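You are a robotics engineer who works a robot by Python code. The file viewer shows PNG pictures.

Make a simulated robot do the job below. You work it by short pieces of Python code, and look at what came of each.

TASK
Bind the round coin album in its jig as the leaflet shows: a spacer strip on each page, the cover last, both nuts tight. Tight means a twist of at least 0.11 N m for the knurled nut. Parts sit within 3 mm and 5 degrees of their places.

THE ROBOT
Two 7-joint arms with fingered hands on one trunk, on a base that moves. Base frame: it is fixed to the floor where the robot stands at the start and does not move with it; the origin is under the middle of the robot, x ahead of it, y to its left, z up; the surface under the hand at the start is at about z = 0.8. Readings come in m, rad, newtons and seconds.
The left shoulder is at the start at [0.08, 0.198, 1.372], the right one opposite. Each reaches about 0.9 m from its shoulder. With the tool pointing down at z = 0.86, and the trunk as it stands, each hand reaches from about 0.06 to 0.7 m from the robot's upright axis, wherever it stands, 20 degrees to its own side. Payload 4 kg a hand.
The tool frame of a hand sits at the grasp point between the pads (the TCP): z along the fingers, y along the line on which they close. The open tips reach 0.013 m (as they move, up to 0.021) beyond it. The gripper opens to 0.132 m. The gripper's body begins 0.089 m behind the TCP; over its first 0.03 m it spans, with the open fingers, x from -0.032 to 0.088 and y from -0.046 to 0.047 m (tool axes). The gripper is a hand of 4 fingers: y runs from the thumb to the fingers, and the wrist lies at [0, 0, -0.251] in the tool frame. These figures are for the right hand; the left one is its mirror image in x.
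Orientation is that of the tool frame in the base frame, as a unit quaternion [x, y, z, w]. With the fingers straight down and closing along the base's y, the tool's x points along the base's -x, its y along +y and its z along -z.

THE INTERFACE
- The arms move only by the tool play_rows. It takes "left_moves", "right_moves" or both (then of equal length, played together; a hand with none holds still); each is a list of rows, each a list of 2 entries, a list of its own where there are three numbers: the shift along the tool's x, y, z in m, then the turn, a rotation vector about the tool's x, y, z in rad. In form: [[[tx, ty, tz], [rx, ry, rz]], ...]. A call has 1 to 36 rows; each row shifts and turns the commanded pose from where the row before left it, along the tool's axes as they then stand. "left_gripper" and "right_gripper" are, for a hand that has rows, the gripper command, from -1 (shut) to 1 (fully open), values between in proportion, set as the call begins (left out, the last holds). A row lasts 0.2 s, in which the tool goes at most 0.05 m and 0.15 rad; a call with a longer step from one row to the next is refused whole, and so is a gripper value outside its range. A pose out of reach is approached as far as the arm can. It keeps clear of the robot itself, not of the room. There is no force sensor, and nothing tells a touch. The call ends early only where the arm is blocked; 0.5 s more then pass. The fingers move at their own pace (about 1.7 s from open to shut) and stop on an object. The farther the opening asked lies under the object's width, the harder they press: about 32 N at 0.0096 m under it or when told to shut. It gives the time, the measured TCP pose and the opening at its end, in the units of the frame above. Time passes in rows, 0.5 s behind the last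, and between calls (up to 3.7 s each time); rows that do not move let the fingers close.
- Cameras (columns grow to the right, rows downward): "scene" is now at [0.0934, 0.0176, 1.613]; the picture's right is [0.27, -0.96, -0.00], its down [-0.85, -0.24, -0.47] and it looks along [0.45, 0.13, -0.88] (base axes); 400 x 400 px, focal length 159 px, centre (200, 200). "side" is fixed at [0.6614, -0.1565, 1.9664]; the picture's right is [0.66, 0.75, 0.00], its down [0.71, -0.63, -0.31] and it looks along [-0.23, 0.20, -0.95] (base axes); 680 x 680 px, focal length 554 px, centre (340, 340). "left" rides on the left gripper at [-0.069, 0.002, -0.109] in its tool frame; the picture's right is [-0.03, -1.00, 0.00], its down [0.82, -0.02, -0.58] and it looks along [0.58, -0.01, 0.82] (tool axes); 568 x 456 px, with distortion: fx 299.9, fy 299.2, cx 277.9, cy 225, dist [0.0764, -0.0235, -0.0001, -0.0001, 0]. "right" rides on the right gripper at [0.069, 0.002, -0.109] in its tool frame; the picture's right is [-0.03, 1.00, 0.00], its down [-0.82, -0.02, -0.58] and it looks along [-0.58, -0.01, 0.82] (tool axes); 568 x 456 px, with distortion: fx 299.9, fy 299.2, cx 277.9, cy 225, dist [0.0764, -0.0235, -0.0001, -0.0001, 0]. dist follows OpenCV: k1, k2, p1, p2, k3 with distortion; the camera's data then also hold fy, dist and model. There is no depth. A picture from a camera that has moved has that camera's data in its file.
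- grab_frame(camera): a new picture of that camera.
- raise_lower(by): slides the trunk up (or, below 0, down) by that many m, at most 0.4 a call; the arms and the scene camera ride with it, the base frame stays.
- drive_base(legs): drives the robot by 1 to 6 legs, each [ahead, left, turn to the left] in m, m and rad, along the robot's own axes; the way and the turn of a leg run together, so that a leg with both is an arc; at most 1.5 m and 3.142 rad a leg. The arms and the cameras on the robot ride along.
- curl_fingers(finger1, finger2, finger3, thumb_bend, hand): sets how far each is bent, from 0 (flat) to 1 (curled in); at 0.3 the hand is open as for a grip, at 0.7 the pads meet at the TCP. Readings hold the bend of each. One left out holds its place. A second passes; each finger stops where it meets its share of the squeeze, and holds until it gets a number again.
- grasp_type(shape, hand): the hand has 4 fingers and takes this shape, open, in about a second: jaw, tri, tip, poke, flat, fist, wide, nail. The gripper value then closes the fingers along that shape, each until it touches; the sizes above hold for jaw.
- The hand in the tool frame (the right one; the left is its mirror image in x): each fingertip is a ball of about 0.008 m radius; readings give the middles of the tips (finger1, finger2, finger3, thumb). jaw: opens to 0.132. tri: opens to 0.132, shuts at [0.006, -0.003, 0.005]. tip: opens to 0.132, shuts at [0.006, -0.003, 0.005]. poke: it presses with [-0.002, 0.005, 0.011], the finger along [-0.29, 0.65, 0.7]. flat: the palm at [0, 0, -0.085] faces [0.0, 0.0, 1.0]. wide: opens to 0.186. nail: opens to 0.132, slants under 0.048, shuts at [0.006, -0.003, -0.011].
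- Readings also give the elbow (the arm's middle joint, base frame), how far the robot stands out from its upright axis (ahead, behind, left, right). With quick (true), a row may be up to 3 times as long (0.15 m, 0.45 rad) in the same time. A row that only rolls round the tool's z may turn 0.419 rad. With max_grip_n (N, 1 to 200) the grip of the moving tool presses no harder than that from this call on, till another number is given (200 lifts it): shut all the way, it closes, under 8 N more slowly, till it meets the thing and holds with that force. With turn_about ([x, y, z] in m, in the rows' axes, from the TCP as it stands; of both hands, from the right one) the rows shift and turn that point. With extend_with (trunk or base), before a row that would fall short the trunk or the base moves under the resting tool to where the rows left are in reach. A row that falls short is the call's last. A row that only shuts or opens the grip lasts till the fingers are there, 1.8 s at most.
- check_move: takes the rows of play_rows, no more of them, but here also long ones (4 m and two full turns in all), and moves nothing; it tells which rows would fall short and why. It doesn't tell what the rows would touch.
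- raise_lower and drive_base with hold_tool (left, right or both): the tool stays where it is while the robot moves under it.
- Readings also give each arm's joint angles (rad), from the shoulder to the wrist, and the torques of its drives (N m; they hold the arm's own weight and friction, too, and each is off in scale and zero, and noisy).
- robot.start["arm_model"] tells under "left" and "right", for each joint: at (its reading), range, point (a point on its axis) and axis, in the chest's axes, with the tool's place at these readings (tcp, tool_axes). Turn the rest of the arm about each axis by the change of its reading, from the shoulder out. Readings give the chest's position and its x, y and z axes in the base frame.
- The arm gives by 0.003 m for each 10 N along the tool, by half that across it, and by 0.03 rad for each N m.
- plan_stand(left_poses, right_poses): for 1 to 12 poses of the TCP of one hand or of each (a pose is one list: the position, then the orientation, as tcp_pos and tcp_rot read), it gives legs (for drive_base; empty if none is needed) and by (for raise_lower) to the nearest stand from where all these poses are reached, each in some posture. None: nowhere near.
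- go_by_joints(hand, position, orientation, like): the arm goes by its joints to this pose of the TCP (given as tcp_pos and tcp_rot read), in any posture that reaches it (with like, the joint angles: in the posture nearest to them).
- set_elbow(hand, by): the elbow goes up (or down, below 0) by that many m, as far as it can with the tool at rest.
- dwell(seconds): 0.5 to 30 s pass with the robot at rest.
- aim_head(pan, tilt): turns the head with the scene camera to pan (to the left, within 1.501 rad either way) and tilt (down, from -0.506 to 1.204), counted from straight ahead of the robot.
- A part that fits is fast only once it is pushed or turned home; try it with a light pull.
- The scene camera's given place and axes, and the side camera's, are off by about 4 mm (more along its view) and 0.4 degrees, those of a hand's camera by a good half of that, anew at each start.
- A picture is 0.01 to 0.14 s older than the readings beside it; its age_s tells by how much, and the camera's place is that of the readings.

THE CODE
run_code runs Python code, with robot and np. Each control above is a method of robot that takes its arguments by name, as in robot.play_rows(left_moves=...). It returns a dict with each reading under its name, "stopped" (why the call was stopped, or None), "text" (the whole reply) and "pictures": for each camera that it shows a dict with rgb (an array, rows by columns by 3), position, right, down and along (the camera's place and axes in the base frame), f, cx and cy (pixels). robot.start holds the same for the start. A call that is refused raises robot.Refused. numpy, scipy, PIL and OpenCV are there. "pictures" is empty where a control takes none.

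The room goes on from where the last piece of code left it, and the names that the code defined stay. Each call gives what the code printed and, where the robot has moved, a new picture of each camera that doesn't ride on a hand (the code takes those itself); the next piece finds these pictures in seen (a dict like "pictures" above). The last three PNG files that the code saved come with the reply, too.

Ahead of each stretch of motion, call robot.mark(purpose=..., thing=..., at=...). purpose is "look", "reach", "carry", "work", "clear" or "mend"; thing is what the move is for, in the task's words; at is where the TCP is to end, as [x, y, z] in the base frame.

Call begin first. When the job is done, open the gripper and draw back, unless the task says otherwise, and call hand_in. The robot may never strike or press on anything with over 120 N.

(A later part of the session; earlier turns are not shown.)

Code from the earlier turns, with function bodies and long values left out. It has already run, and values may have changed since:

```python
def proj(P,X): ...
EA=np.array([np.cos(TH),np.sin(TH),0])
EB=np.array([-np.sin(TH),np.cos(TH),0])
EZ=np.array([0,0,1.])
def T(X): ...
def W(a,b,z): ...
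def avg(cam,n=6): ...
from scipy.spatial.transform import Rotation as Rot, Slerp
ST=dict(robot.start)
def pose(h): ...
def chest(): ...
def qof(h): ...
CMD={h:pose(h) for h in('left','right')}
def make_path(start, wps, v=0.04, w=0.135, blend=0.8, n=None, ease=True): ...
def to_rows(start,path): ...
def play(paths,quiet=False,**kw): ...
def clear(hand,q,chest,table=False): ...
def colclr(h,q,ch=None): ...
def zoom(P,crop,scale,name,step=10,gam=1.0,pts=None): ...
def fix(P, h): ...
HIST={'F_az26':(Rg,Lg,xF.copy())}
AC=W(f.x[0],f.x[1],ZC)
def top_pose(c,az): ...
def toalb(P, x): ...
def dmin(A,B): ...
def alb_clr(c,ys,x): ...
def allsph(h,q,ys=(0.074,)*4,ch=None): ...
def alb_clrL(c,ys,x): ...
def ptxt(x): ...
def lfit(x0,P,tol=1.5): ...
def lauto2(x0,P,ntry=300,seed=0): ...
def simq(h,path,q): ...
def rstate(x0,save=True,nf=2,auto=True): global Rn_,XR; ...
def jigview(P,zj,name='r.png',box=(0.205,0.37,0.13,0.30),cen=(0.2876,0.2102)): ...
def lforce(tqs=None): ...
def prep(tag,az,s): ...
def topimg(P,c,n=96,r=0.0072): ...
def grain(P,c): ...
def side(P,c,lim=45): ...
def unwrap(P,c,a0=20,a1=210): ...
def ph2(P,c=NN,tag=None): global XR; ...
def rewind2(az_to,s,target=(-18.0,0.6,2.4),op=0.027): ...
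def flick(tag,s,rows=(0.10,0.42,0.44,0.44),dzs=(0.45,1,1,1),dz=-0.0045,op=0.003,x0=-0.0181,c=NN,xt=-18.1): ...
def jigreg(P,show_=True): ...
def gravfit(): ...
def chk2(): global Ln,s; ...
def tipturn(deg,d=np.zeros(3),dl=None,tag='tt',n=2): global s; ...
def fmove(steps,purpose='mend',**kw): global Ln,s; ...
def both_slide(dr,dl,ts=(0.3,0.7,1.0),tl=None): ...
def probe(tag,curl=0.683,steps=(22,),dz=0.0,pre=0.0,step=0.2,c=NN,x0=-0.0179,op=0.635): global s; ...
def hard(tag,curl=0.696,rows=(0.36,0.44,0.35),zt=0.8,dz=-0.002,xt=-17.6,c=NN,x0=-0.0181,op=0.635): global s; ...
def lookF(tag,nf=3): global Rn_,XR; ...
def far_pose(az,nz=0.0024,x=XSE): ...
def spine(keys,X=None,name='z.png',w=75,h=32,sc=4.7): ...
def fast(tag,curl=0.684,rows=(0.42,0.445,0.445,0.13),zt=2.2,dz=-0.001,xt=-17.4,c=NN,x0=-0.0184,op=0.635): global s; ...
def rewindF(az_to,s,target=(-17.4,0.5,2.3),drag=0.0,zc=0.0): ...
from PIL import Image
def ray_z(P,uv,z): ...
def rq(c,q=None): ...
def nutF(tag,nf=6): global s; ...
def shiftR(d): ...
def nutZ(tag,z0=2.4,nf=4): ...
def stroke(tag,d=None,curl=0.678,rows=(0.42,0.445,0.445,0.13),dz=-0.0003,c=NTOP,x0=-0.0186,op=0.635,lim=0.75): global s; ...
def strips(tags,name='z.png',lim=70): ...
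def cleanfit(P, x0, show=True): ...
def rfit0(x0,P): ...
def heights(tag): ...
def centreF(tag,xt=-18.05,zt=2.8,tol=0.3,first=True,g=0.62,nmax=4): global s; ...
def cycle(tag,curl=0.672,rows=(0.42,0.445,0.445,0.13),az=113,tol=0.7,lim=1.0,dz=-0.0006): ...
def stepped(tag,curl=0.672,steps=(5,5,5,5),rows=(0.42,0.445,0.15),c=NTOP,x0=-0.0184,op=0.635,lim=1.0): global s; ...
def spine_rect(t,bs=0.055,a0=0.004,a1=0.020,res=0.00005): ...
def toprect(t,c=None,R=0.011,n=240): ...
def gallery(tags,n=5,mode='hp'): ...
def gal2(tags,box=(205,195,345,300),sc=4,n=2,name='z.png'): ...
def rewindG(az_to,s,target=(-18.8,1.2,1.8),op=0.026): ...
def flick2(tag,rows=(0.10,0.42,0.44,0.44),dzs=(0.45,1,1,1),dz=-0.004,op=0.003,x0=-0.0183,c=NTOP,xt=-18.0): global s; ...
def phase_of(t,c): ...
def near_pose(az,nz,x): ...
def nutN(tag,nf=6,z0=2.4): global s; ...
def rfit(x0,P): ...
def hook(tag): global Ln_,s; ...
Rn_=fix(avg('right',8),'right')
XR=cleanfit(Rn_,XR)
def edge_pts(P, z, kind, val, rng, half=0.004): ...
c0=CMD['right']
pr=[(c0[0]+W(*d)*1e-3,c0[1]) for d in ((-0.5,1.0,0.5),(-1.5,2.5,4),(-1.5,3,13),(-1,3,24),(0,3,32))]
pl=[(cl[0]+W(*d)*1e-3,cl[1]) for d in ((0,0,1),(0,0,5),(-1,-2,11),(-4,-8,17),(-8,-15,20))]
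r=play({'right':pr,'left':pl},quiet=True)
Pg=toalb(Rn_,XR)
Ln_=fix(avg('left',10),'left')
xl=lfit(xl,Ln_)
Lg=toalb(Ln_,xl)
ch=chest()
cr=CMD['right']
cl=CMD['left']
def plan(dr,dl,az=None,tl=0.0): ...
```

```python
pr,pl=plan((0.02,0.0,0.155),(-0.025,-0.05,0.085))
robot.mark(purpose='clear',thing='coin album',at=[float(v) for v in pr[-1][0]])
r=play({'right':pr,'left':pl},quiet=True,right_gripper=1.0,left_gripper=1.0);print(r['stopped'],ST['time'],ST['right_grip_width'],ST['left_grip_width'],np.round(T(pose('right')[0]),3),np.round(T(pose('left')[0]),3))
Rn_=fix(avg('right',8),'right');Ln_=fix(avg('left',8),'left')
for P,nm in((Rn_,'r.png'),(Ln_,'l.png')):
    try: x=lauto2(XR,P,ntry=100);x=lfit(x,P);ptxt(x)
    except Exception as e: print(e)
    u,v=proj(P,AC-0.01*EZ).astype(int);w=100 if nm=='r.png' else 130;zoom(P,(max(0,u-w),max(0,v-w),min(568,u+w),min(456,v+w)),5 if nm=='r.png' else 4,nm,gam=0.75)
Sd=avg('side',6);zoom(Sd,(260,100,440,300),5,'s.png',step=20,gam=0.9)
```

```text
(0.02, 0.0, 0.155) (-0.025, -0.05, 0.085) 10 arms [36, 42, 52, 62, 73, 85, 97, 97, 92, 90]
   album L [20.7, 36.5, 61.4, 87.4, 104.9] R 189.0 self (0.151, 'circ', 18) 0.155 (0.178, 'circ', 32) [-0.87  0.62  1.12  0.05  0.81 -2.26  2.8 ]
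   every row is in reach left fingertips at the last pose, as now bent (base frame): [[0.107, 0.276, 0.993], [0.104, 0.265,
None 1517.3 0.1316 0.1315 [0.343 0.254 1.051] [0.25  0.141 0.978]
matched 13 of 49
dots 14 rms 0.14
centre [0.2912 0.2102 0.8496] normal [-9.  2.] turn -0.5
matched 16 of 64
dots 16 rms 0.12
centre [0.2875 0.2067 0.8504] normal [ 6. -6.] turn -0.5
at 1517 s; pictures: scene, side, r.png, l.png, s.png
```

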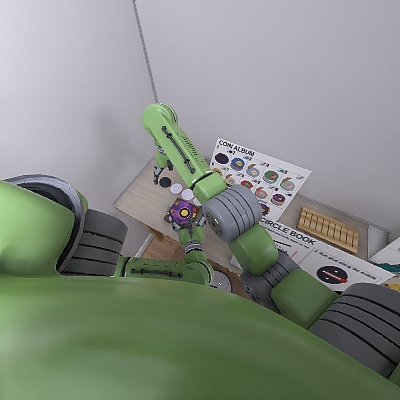

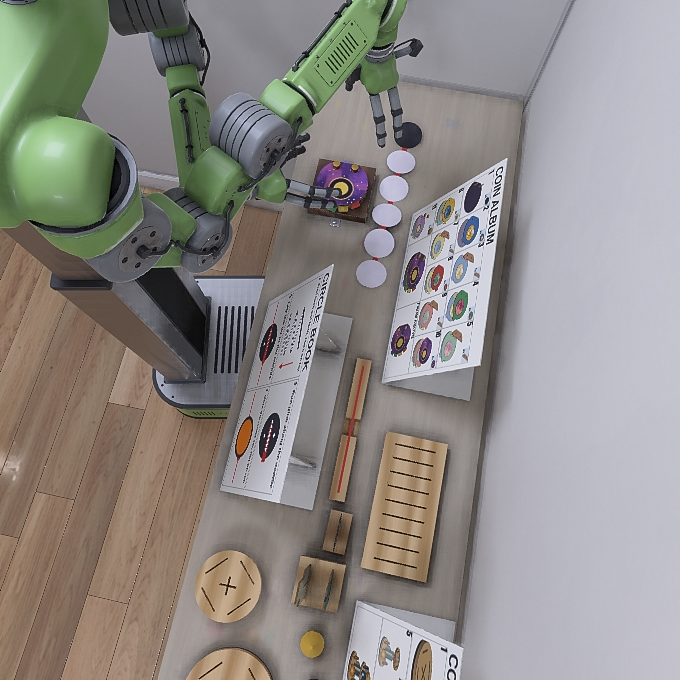

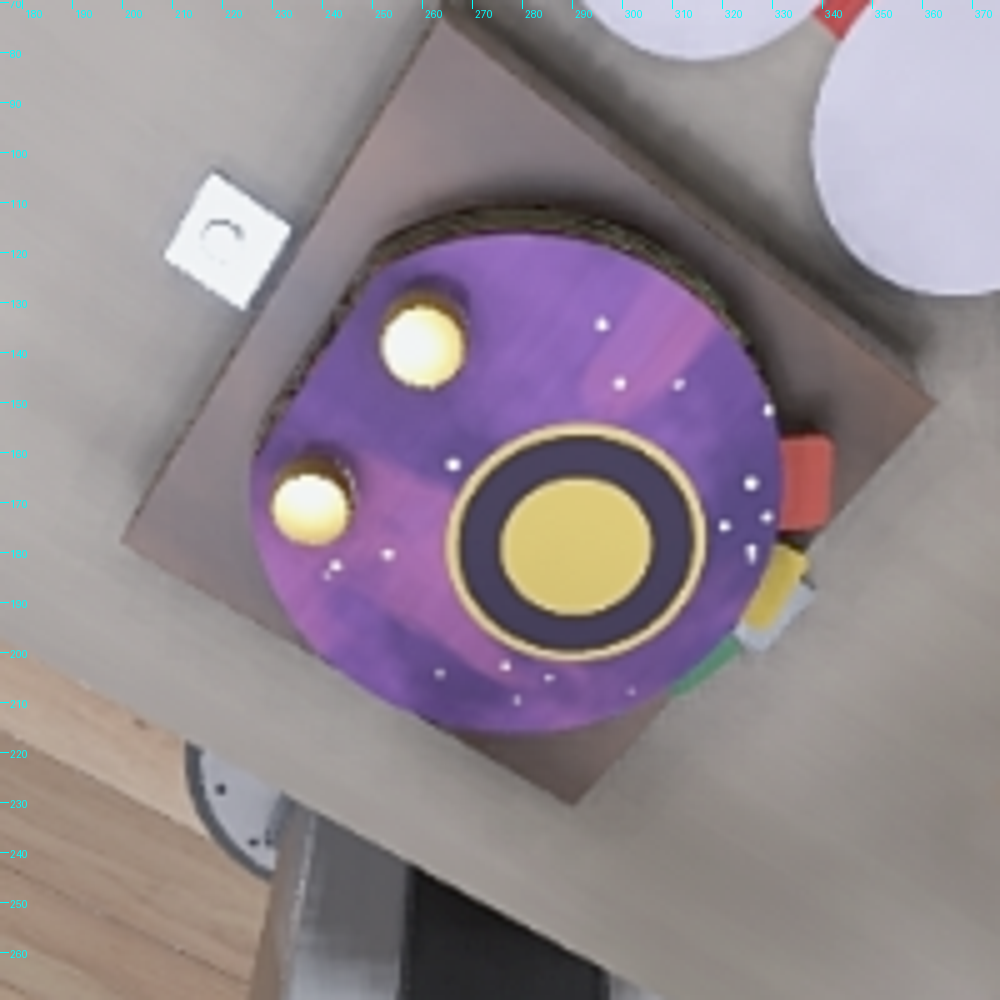

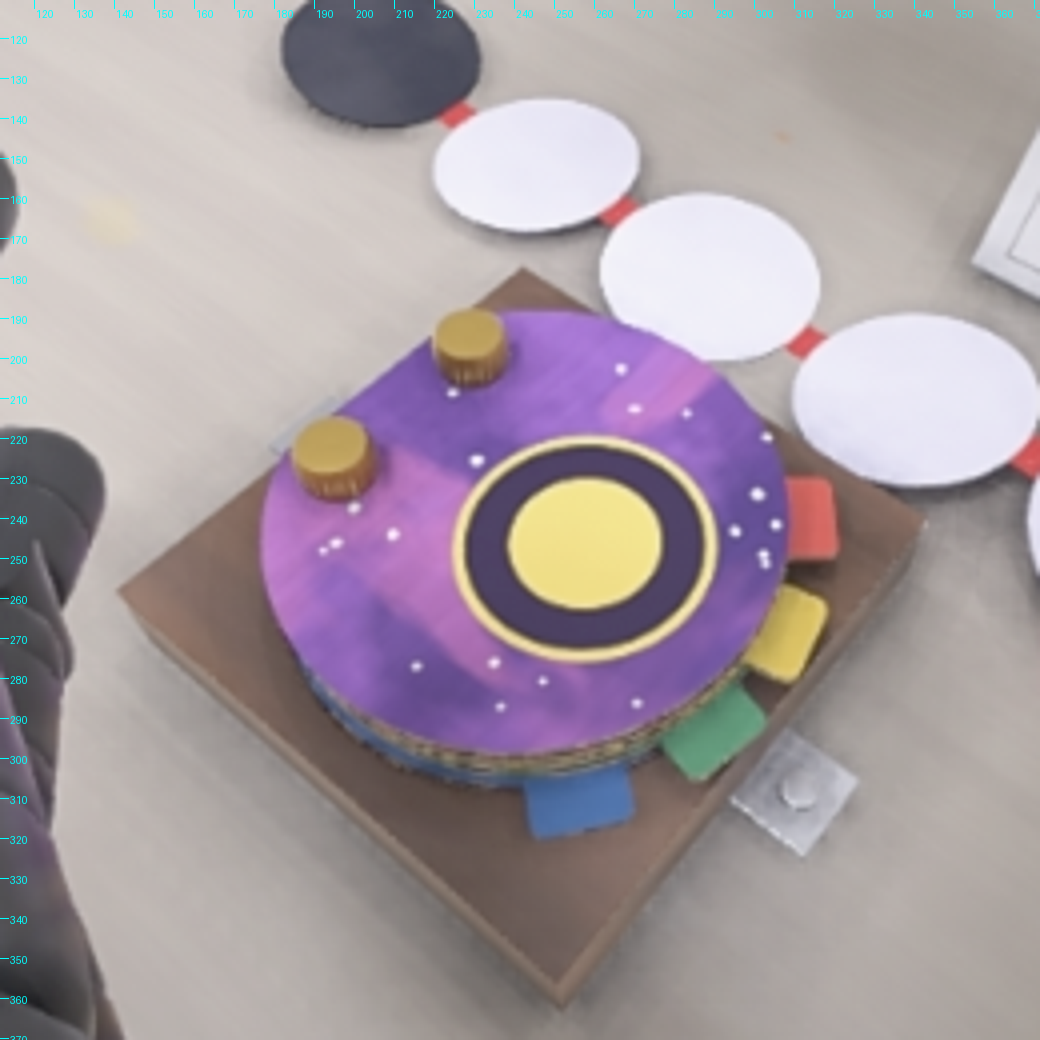

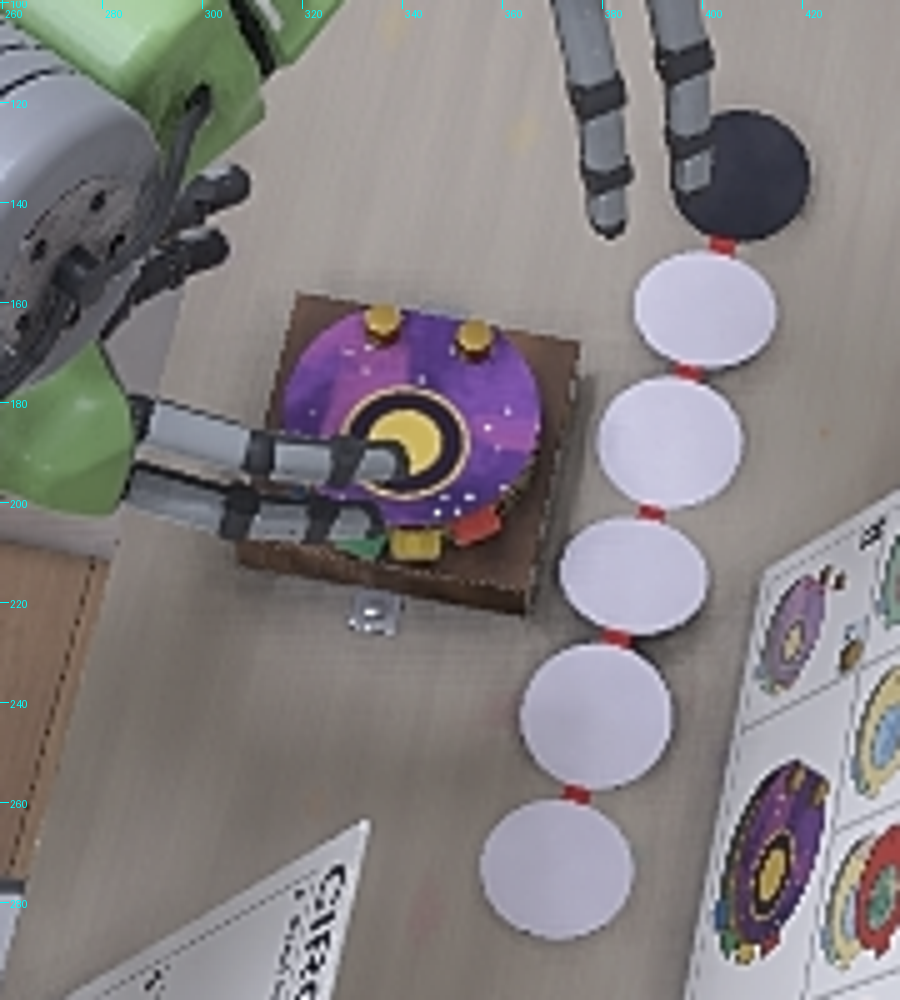

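Request:
hand_in()

```text
Handed in.
```

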